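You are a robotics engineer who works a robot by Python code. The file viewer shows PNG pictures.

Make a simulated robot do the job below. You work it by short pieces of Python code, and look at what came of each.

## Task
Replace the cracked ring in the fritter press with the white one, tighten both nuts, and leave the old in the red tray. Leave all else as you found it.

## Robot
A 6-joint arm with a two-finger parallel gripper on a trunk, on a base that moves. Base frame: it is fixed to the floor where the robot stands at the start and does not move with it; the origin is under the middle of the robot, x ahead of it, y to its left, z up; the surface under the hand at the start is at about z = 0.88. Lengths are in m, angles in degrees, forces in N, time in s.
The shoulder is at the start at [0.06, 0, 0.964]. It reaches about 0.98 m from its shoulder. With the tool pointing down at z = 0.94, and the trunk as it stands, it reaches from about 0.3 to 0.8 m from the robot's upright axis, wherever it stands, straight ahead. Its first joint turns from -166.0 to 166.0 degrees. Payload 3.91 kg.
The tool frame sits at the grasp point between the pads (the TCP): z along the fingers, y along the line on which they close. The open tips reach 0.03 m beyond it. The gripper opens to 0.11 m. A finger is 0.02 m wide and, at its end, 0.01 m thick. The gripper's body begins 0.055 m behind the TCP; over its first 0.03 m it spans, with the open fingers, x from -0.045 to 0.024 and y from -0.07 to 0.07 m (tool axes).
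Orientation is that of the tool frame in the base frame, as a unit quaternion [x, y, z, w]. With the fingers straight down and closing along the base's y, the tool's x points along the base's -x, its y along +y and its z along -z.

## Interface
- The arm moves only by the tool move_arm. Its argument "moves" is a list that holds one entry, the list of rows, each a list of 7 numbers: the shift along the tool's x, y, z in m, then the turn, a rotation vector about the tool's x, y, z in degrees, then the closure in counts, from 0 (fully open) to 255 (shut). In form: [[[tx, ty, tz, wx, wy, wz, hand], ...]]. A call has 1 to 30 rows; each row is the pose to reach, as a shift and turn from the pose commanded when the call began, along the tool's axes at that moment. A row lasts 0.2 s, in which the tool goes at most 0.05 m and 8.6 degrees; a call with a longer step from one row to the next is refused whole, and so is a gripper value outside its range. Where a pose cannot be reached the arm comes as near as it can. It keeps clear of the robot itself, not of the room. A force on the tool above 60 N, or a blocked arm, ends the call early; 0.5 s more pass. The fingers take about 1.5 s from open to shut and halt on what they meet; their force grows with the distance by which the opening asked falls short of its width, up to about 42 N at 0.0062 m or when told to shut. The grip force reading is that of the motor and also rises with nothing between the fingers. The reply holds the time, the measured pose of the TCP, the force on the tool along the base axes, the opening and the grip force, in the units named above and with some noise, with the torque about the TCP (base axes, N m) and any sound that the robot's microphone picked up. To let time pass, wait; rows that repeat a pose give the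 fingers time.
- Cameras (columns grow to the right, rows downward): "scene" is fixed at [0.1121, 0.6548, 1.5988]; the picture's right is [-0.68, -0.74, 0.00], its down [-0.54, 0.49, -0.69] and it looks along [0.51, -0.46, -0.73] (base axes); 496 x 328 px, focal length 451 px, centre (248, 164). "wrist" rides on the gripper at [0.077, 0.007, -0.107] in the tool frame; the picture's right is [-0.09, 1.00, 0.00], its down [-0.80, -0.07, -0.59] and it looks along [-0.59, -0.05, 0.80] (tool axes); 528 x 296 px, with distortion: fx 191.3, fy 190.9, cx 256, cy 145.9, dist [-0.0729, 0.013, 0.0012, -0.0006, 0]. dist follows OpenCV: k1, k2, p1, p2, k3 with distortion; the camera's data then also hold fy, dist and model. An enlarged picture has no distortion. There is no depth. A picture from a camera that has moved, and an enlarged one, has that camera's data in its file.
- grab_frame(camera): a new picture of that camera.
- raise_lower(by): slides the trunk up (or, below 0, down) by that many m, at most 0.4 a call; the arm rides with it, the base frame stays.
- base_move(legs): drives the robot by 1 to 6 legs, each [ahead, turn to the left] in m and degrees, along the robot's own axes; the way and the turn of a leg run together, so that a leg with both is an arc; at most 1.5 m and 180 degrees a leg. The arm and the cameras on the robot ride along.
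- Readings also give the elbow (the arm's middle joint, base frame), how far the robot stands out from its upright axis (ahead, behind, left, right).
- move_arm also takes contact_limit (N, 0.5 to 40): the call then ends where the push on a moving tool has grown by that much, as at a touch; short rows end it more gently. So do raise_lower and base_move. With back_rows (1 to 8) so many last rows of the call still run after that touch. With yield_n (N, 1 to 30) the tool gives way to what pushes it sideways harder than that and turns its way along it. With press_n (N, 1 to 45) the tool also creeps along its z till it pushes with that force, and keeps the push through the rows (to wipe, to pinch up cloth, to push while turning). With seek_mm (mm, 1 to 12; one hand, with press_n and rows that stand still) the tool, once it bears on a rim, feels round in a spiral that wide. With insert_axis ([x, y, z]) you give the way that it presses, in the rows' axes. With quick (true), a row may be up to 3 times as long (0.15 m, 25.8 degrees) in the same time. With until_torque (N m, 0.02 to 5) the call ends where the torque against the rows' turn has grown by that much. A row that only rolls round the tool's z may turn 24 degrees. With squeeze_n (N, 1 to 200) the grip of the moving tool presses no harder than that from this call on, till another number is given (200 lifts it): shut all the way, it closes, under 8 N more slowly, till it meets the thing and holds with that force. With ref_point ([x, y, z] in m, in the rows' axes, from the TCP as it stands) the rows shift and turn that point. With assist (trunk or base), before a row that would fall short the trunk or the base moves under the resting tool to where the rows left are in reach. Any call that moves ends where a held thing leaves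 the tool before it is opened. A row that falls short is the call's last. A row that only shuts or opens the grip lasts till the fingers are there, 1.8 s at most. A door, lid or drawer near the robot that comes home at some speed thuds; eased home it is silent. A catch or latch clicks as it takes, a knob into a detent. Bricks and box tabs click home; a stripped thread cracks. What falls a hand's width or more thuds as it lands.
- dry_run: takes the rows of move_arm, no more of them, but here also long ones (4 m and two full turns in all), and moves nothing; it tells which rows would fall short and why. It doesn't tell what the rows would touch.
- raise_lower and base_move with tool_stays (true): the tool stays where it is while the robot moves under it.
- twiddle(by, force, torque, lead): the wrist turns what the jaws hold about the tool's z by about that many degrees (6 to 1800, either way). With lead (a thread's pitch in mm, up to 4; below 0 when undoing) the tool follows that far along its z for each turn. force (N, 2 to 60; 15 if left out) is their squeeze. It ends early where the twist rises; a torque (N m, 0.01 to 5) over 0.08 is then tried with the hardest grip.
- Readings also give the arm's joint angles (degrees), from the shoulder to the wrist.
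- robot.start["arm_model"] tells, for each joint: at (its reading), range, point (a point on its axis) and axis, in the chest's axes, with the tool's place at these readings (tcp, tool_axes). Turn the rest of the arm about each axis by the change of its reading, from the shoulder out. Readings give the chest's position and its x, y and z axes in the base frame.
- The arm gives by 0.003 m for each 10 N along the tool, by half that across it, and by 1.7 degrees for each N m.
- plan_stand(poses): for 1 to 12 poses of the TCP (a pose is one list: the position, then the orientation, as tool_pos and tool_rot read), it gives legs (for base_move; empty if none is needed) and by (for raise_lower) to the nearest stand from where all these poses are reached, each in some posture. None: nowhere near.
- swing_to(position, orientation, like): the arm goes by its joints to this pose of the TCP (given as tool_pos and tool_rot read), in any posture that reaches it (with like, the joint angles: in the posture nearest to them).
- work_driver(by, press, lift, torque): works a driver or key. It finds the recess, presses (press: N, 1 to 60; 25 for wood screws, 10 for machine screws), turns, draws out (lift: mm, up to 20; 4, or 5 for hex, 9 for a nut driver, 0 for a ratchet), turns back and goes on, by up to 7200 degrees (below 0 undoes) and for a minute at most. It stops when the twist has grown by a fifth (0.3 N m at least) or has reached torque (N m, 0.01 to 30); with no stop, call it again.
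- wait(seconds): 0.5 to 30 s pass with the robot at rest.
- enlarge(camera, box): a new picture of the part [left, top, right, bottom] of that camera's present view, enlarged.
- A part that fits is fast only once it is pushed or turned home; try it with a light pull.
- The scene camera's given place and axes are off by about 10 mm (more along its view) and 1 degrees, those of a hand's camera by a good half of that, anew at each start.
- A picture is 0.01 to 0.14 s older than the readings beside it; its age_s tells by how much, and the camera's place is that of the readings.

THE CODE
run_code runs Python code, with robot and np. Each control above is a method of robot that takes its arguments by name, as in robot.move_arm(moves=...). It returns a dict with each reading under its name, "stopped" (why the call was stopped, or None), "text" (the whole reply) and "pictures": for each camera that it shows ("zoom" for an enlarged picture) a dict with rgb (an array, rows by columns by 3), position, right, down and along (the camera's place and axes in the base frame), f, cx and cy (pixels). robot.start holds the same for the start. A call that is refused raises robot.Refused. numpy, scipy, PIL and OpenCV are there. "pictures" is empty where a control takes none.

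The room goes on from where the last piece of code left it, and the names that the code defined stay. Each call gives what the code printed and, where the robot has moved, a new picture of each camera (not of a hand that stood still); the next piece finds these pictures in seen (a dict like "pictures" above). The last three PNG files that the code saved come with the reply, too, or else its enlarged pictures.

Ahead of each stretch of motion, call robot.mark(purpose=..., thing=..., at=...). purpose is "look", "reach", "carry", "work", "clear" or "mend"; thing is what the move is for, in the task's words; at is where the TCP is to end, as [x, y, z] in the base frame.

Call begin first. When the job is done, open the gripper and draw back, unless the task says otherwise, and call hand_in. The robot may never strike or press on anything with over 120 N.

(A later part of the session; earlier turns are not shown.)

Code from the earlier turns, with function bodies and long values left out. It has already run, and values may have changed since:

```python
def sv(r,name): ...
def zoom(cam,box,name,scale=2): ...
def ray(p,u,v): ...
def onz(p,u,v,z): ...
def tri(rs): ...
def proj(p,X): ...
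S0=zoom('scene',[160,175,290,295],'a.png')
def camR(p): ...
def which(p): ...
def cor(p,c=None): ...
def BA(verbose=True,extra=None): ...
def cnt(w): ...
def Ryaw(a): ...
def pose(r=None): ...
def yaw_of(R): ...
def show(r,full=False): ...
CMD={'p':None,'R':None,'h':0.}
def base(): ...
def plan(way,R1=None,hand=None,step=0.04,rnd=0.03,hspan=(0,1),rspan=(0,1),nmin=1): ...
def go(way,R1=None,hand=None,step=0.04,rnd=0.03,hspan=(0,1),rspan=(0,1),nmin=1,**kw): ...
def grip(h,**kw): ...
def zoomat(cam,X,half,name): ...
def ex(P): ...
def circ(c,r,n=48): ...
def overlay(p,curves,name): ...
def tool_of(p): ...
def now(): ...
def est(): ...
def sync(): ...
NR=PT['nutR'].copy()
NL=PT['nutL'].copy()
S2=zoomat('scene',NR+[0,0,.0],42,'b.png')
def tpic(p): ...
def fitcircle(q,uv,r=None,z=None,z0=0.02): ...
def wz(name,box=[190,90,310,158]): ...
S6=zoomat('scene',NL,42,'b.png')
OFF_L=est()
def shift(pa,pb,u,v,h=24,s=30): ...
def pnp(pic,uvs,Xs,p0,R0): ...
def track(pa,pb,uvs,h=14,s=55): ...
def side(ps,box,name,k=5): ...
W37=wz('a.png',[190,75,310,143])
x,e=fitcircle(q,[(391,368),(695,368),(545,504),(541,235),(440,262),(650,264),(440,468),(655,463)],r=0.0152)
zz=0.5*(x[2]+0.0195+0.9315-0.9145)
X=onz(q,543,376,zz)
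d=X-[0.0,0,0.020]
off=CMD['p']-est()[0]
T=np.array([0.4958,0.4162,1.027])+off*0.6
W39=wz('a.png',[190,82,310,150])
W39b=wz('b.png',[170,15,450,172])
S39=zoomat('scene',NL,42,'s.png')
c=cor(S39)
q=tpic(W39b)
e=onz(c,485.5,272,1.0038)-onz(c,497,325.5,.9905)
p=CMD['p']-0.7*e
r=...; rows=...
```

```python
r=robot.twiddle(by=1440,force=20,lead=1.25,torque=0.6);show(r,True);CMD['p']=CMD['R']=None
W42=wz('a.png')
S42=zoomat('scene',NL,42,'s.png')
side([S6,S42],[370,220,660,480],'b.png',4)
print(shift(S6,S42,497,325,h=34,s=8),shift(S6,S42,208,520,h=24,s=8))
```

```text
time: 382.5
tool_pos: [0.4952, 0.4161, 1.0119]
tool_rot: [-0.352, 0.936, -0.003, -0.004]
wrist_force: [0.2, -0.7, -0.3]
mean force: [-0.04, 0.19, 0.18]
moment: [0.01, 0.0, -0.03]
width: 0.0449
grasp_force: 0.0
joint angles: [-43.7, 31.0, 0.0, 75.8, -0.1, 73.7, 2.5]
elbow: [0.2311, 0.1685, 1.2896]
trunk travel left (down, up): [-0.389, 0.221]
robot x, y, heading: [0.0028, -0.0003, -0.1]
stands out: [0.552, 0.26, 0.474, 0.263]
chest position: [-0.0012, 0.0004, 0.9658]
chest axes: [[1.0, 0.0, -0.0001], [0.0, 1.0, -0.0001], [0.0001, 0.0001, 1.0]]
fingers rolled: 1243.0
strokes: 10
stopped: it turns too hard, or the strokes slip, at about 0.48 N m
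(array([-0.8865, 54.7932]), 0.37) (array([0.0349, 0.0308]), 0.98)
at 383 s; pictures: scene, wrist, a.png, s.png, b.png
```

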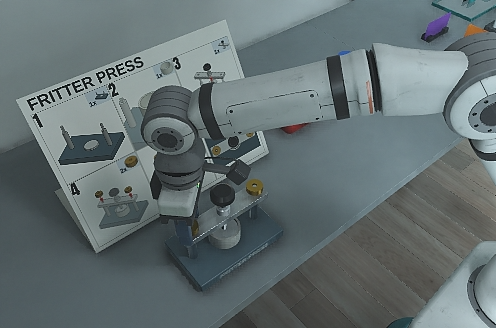

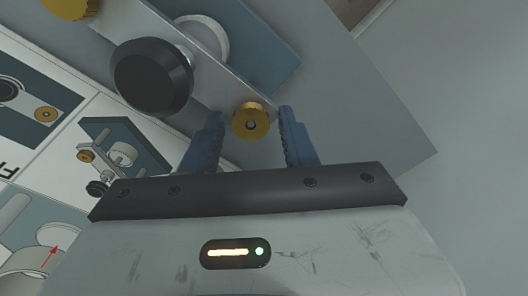

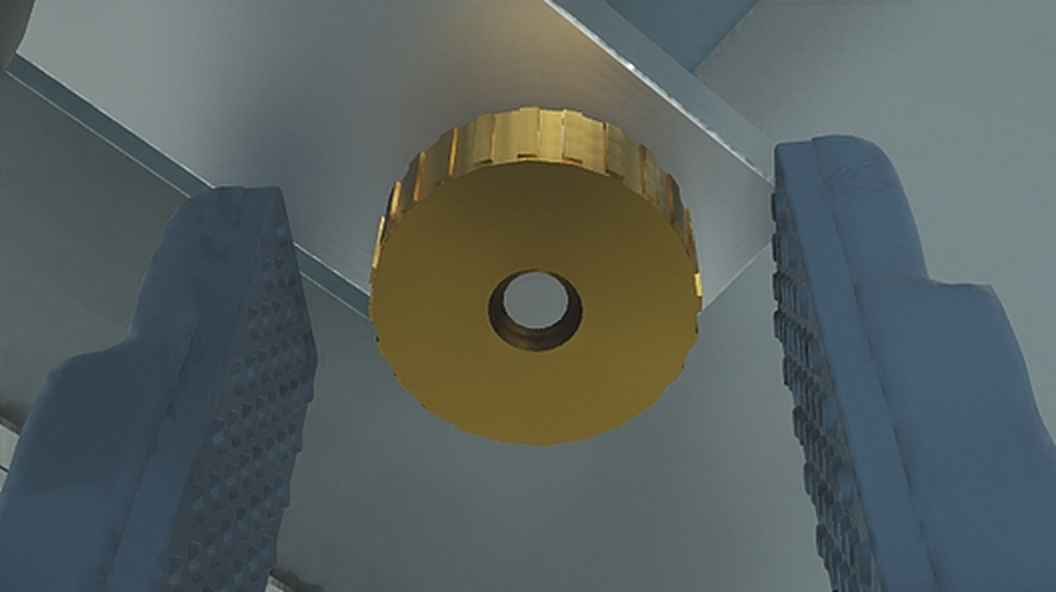

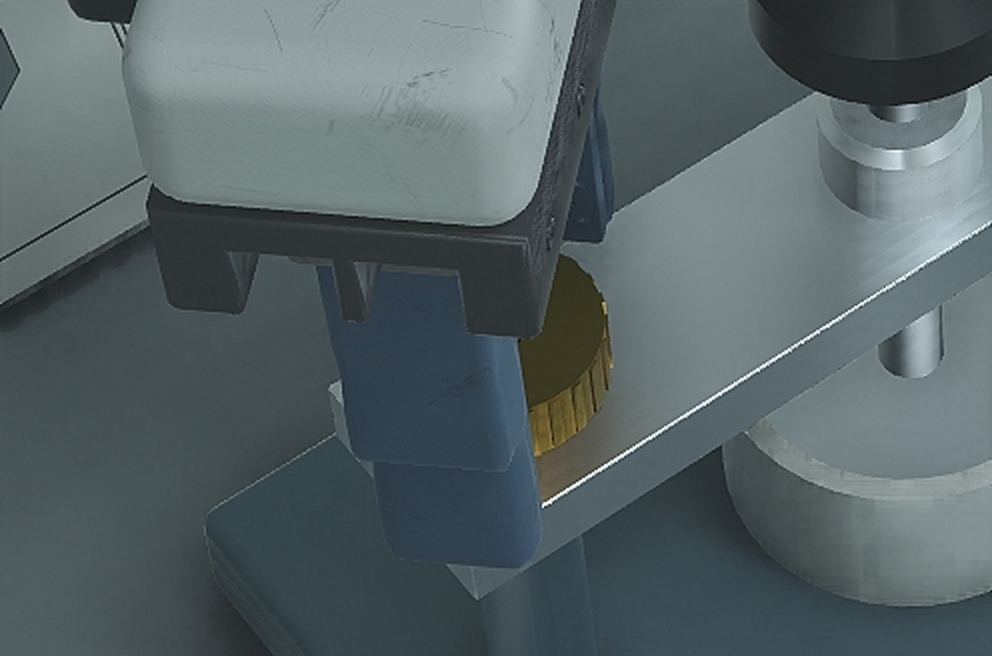

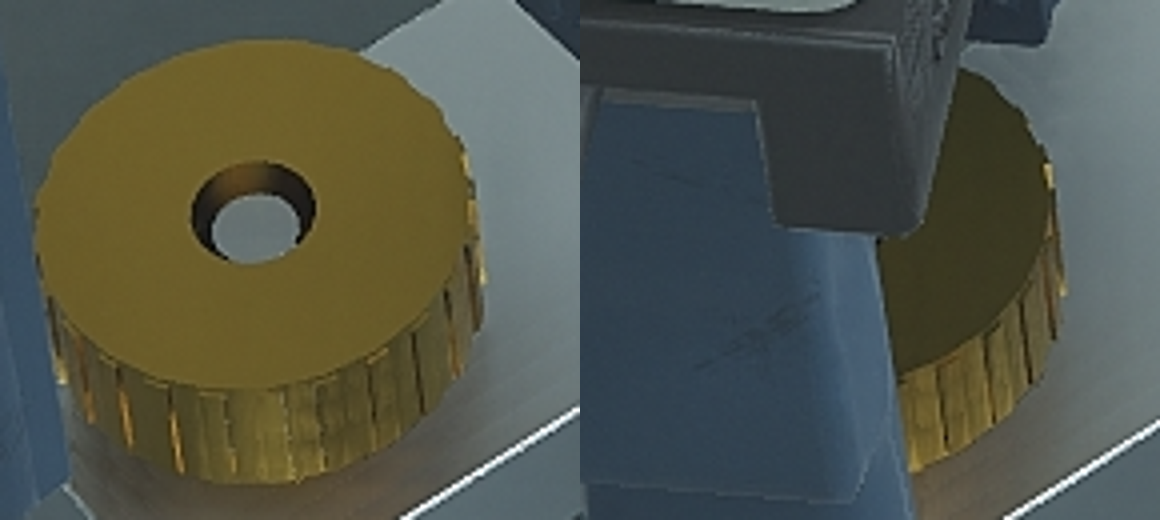

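```python
sync();CMD['h']=cnt(0.045);p=CMD['p']
robot.mark(purpose='clear',thing='far nut',at=[0.42,0.22,1.15])
r=go([[p[0],p[1],1.12],[0.42,0.22,1.15]],Ryaw(-15),0,step=0.04,rnd=0.04,rspan=(0.3,1),hspan=(0.28,0.95))
SF=zoom('scene',[160,175,290,295],'a.png')
SFl=zoomat('scene',NL,42,'x.png');SFr=zoomat('scene',NR,42,'x.png')
print(shift(S6,SFl,497,325,h=34,s=8),shift(S2,SFr,503,331,h=34,s=8))
side([S0,SF],[140,0,860,656],'a.png',2)
WF=zoomat('wrist',[.489,.346,.96],110,'b.png')
WT=zoomat('wrist',[.67,-.035,.9],70,'c.png')
```

```text
t 385.8 p [0.4199 0.2203 1.1487] yaw -14.5 z [-0.002   0.0003 -1.    ] F [-0.3, -0.2, 0.1] M [-0.03, -0.01, -0.01] w 0.1098 g 0.0 j [-31.4, 1.9, 0.0, 95.2, 0.0, 83.0, 45.9] stop None ["joints allow a turn about the tool's z of: [120.0, -210.0]"]
(array([0.0156, 0.0745]), 0.98) (array([-0.0535,  0.0108]), 0.98)
at 386 s; pictures: scene, wrist, a.png, b.png, c.png
```

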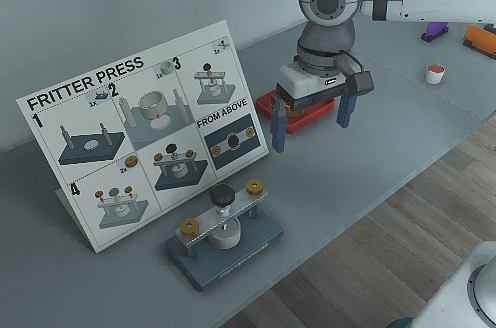

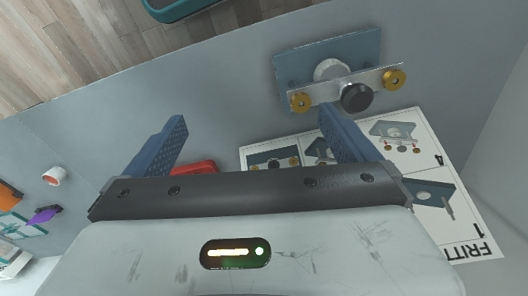

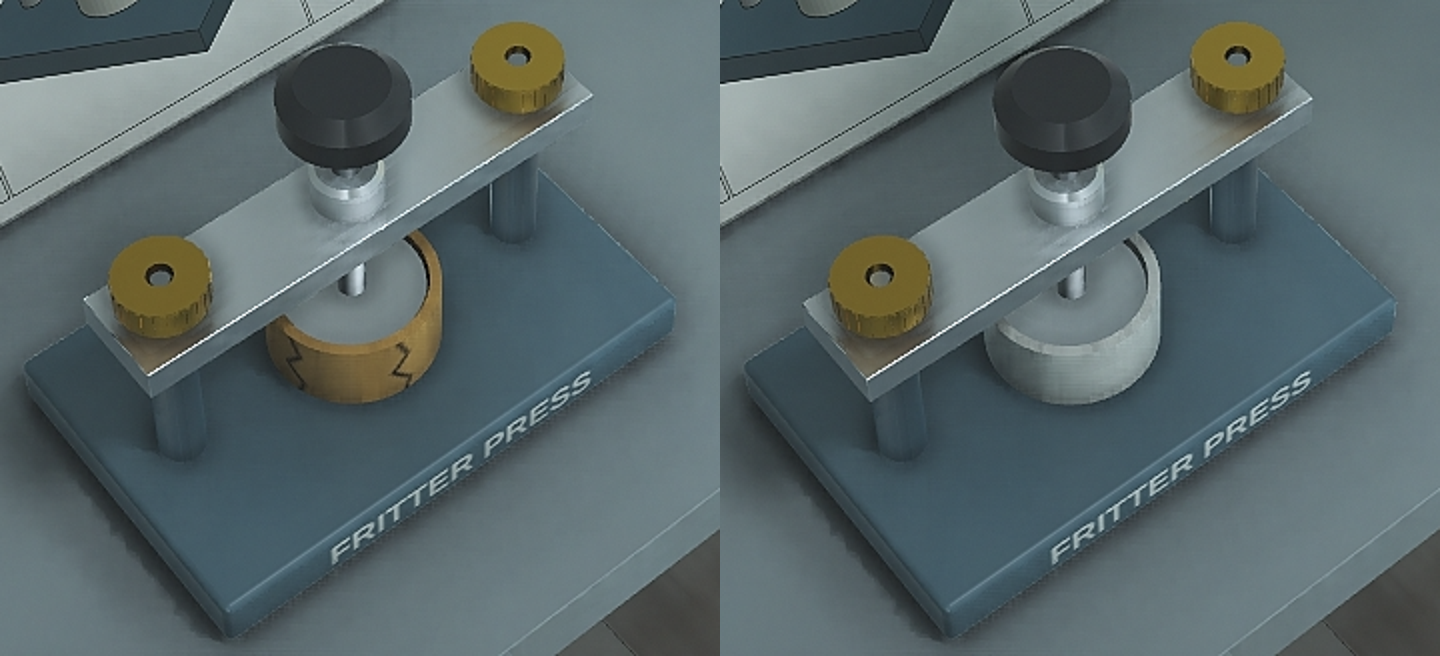

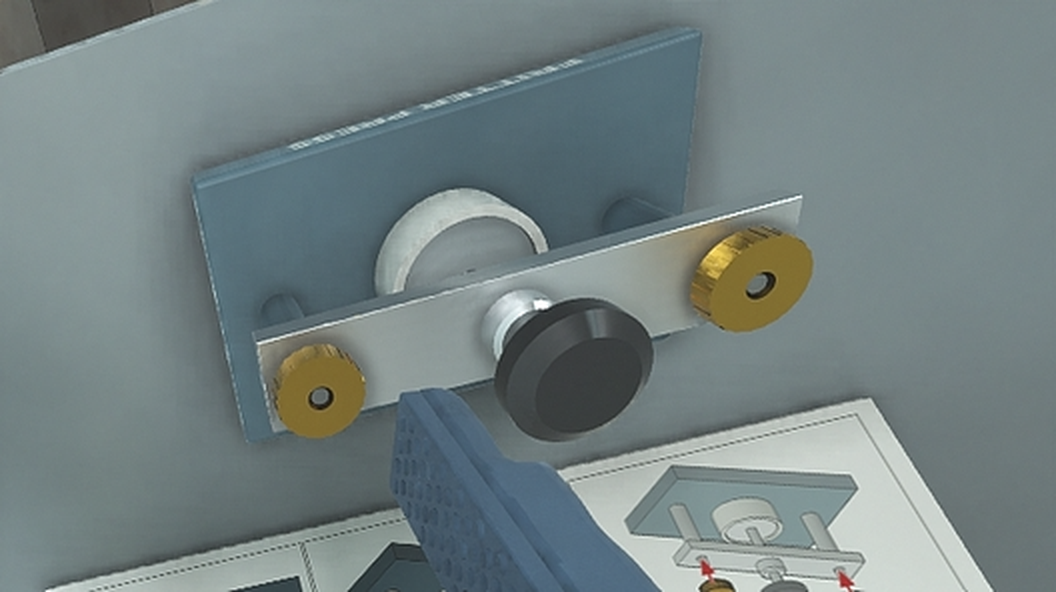

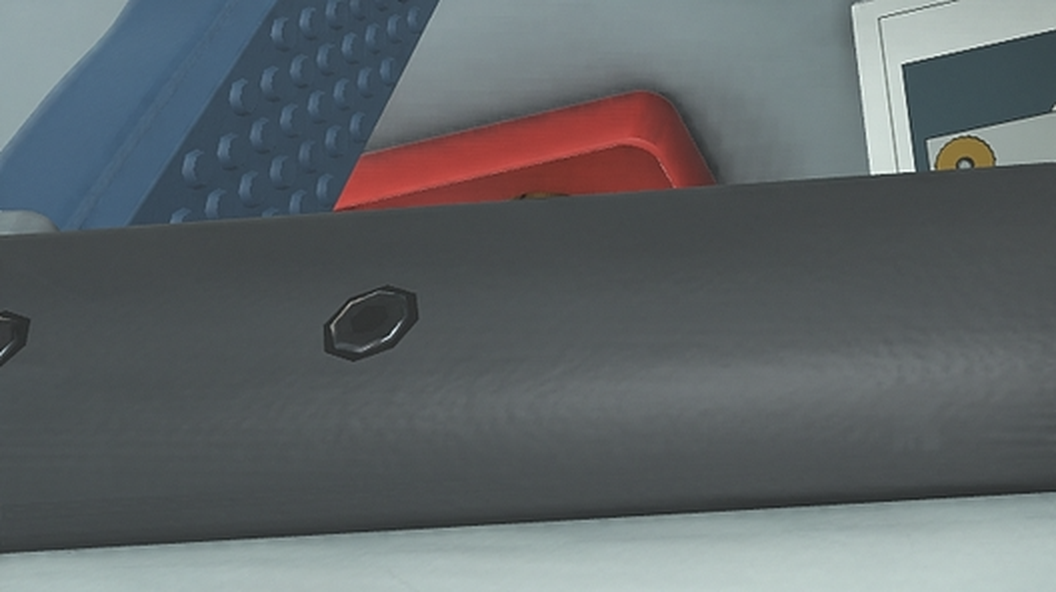

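Request:
hand_in()

```text
Handed in.
```

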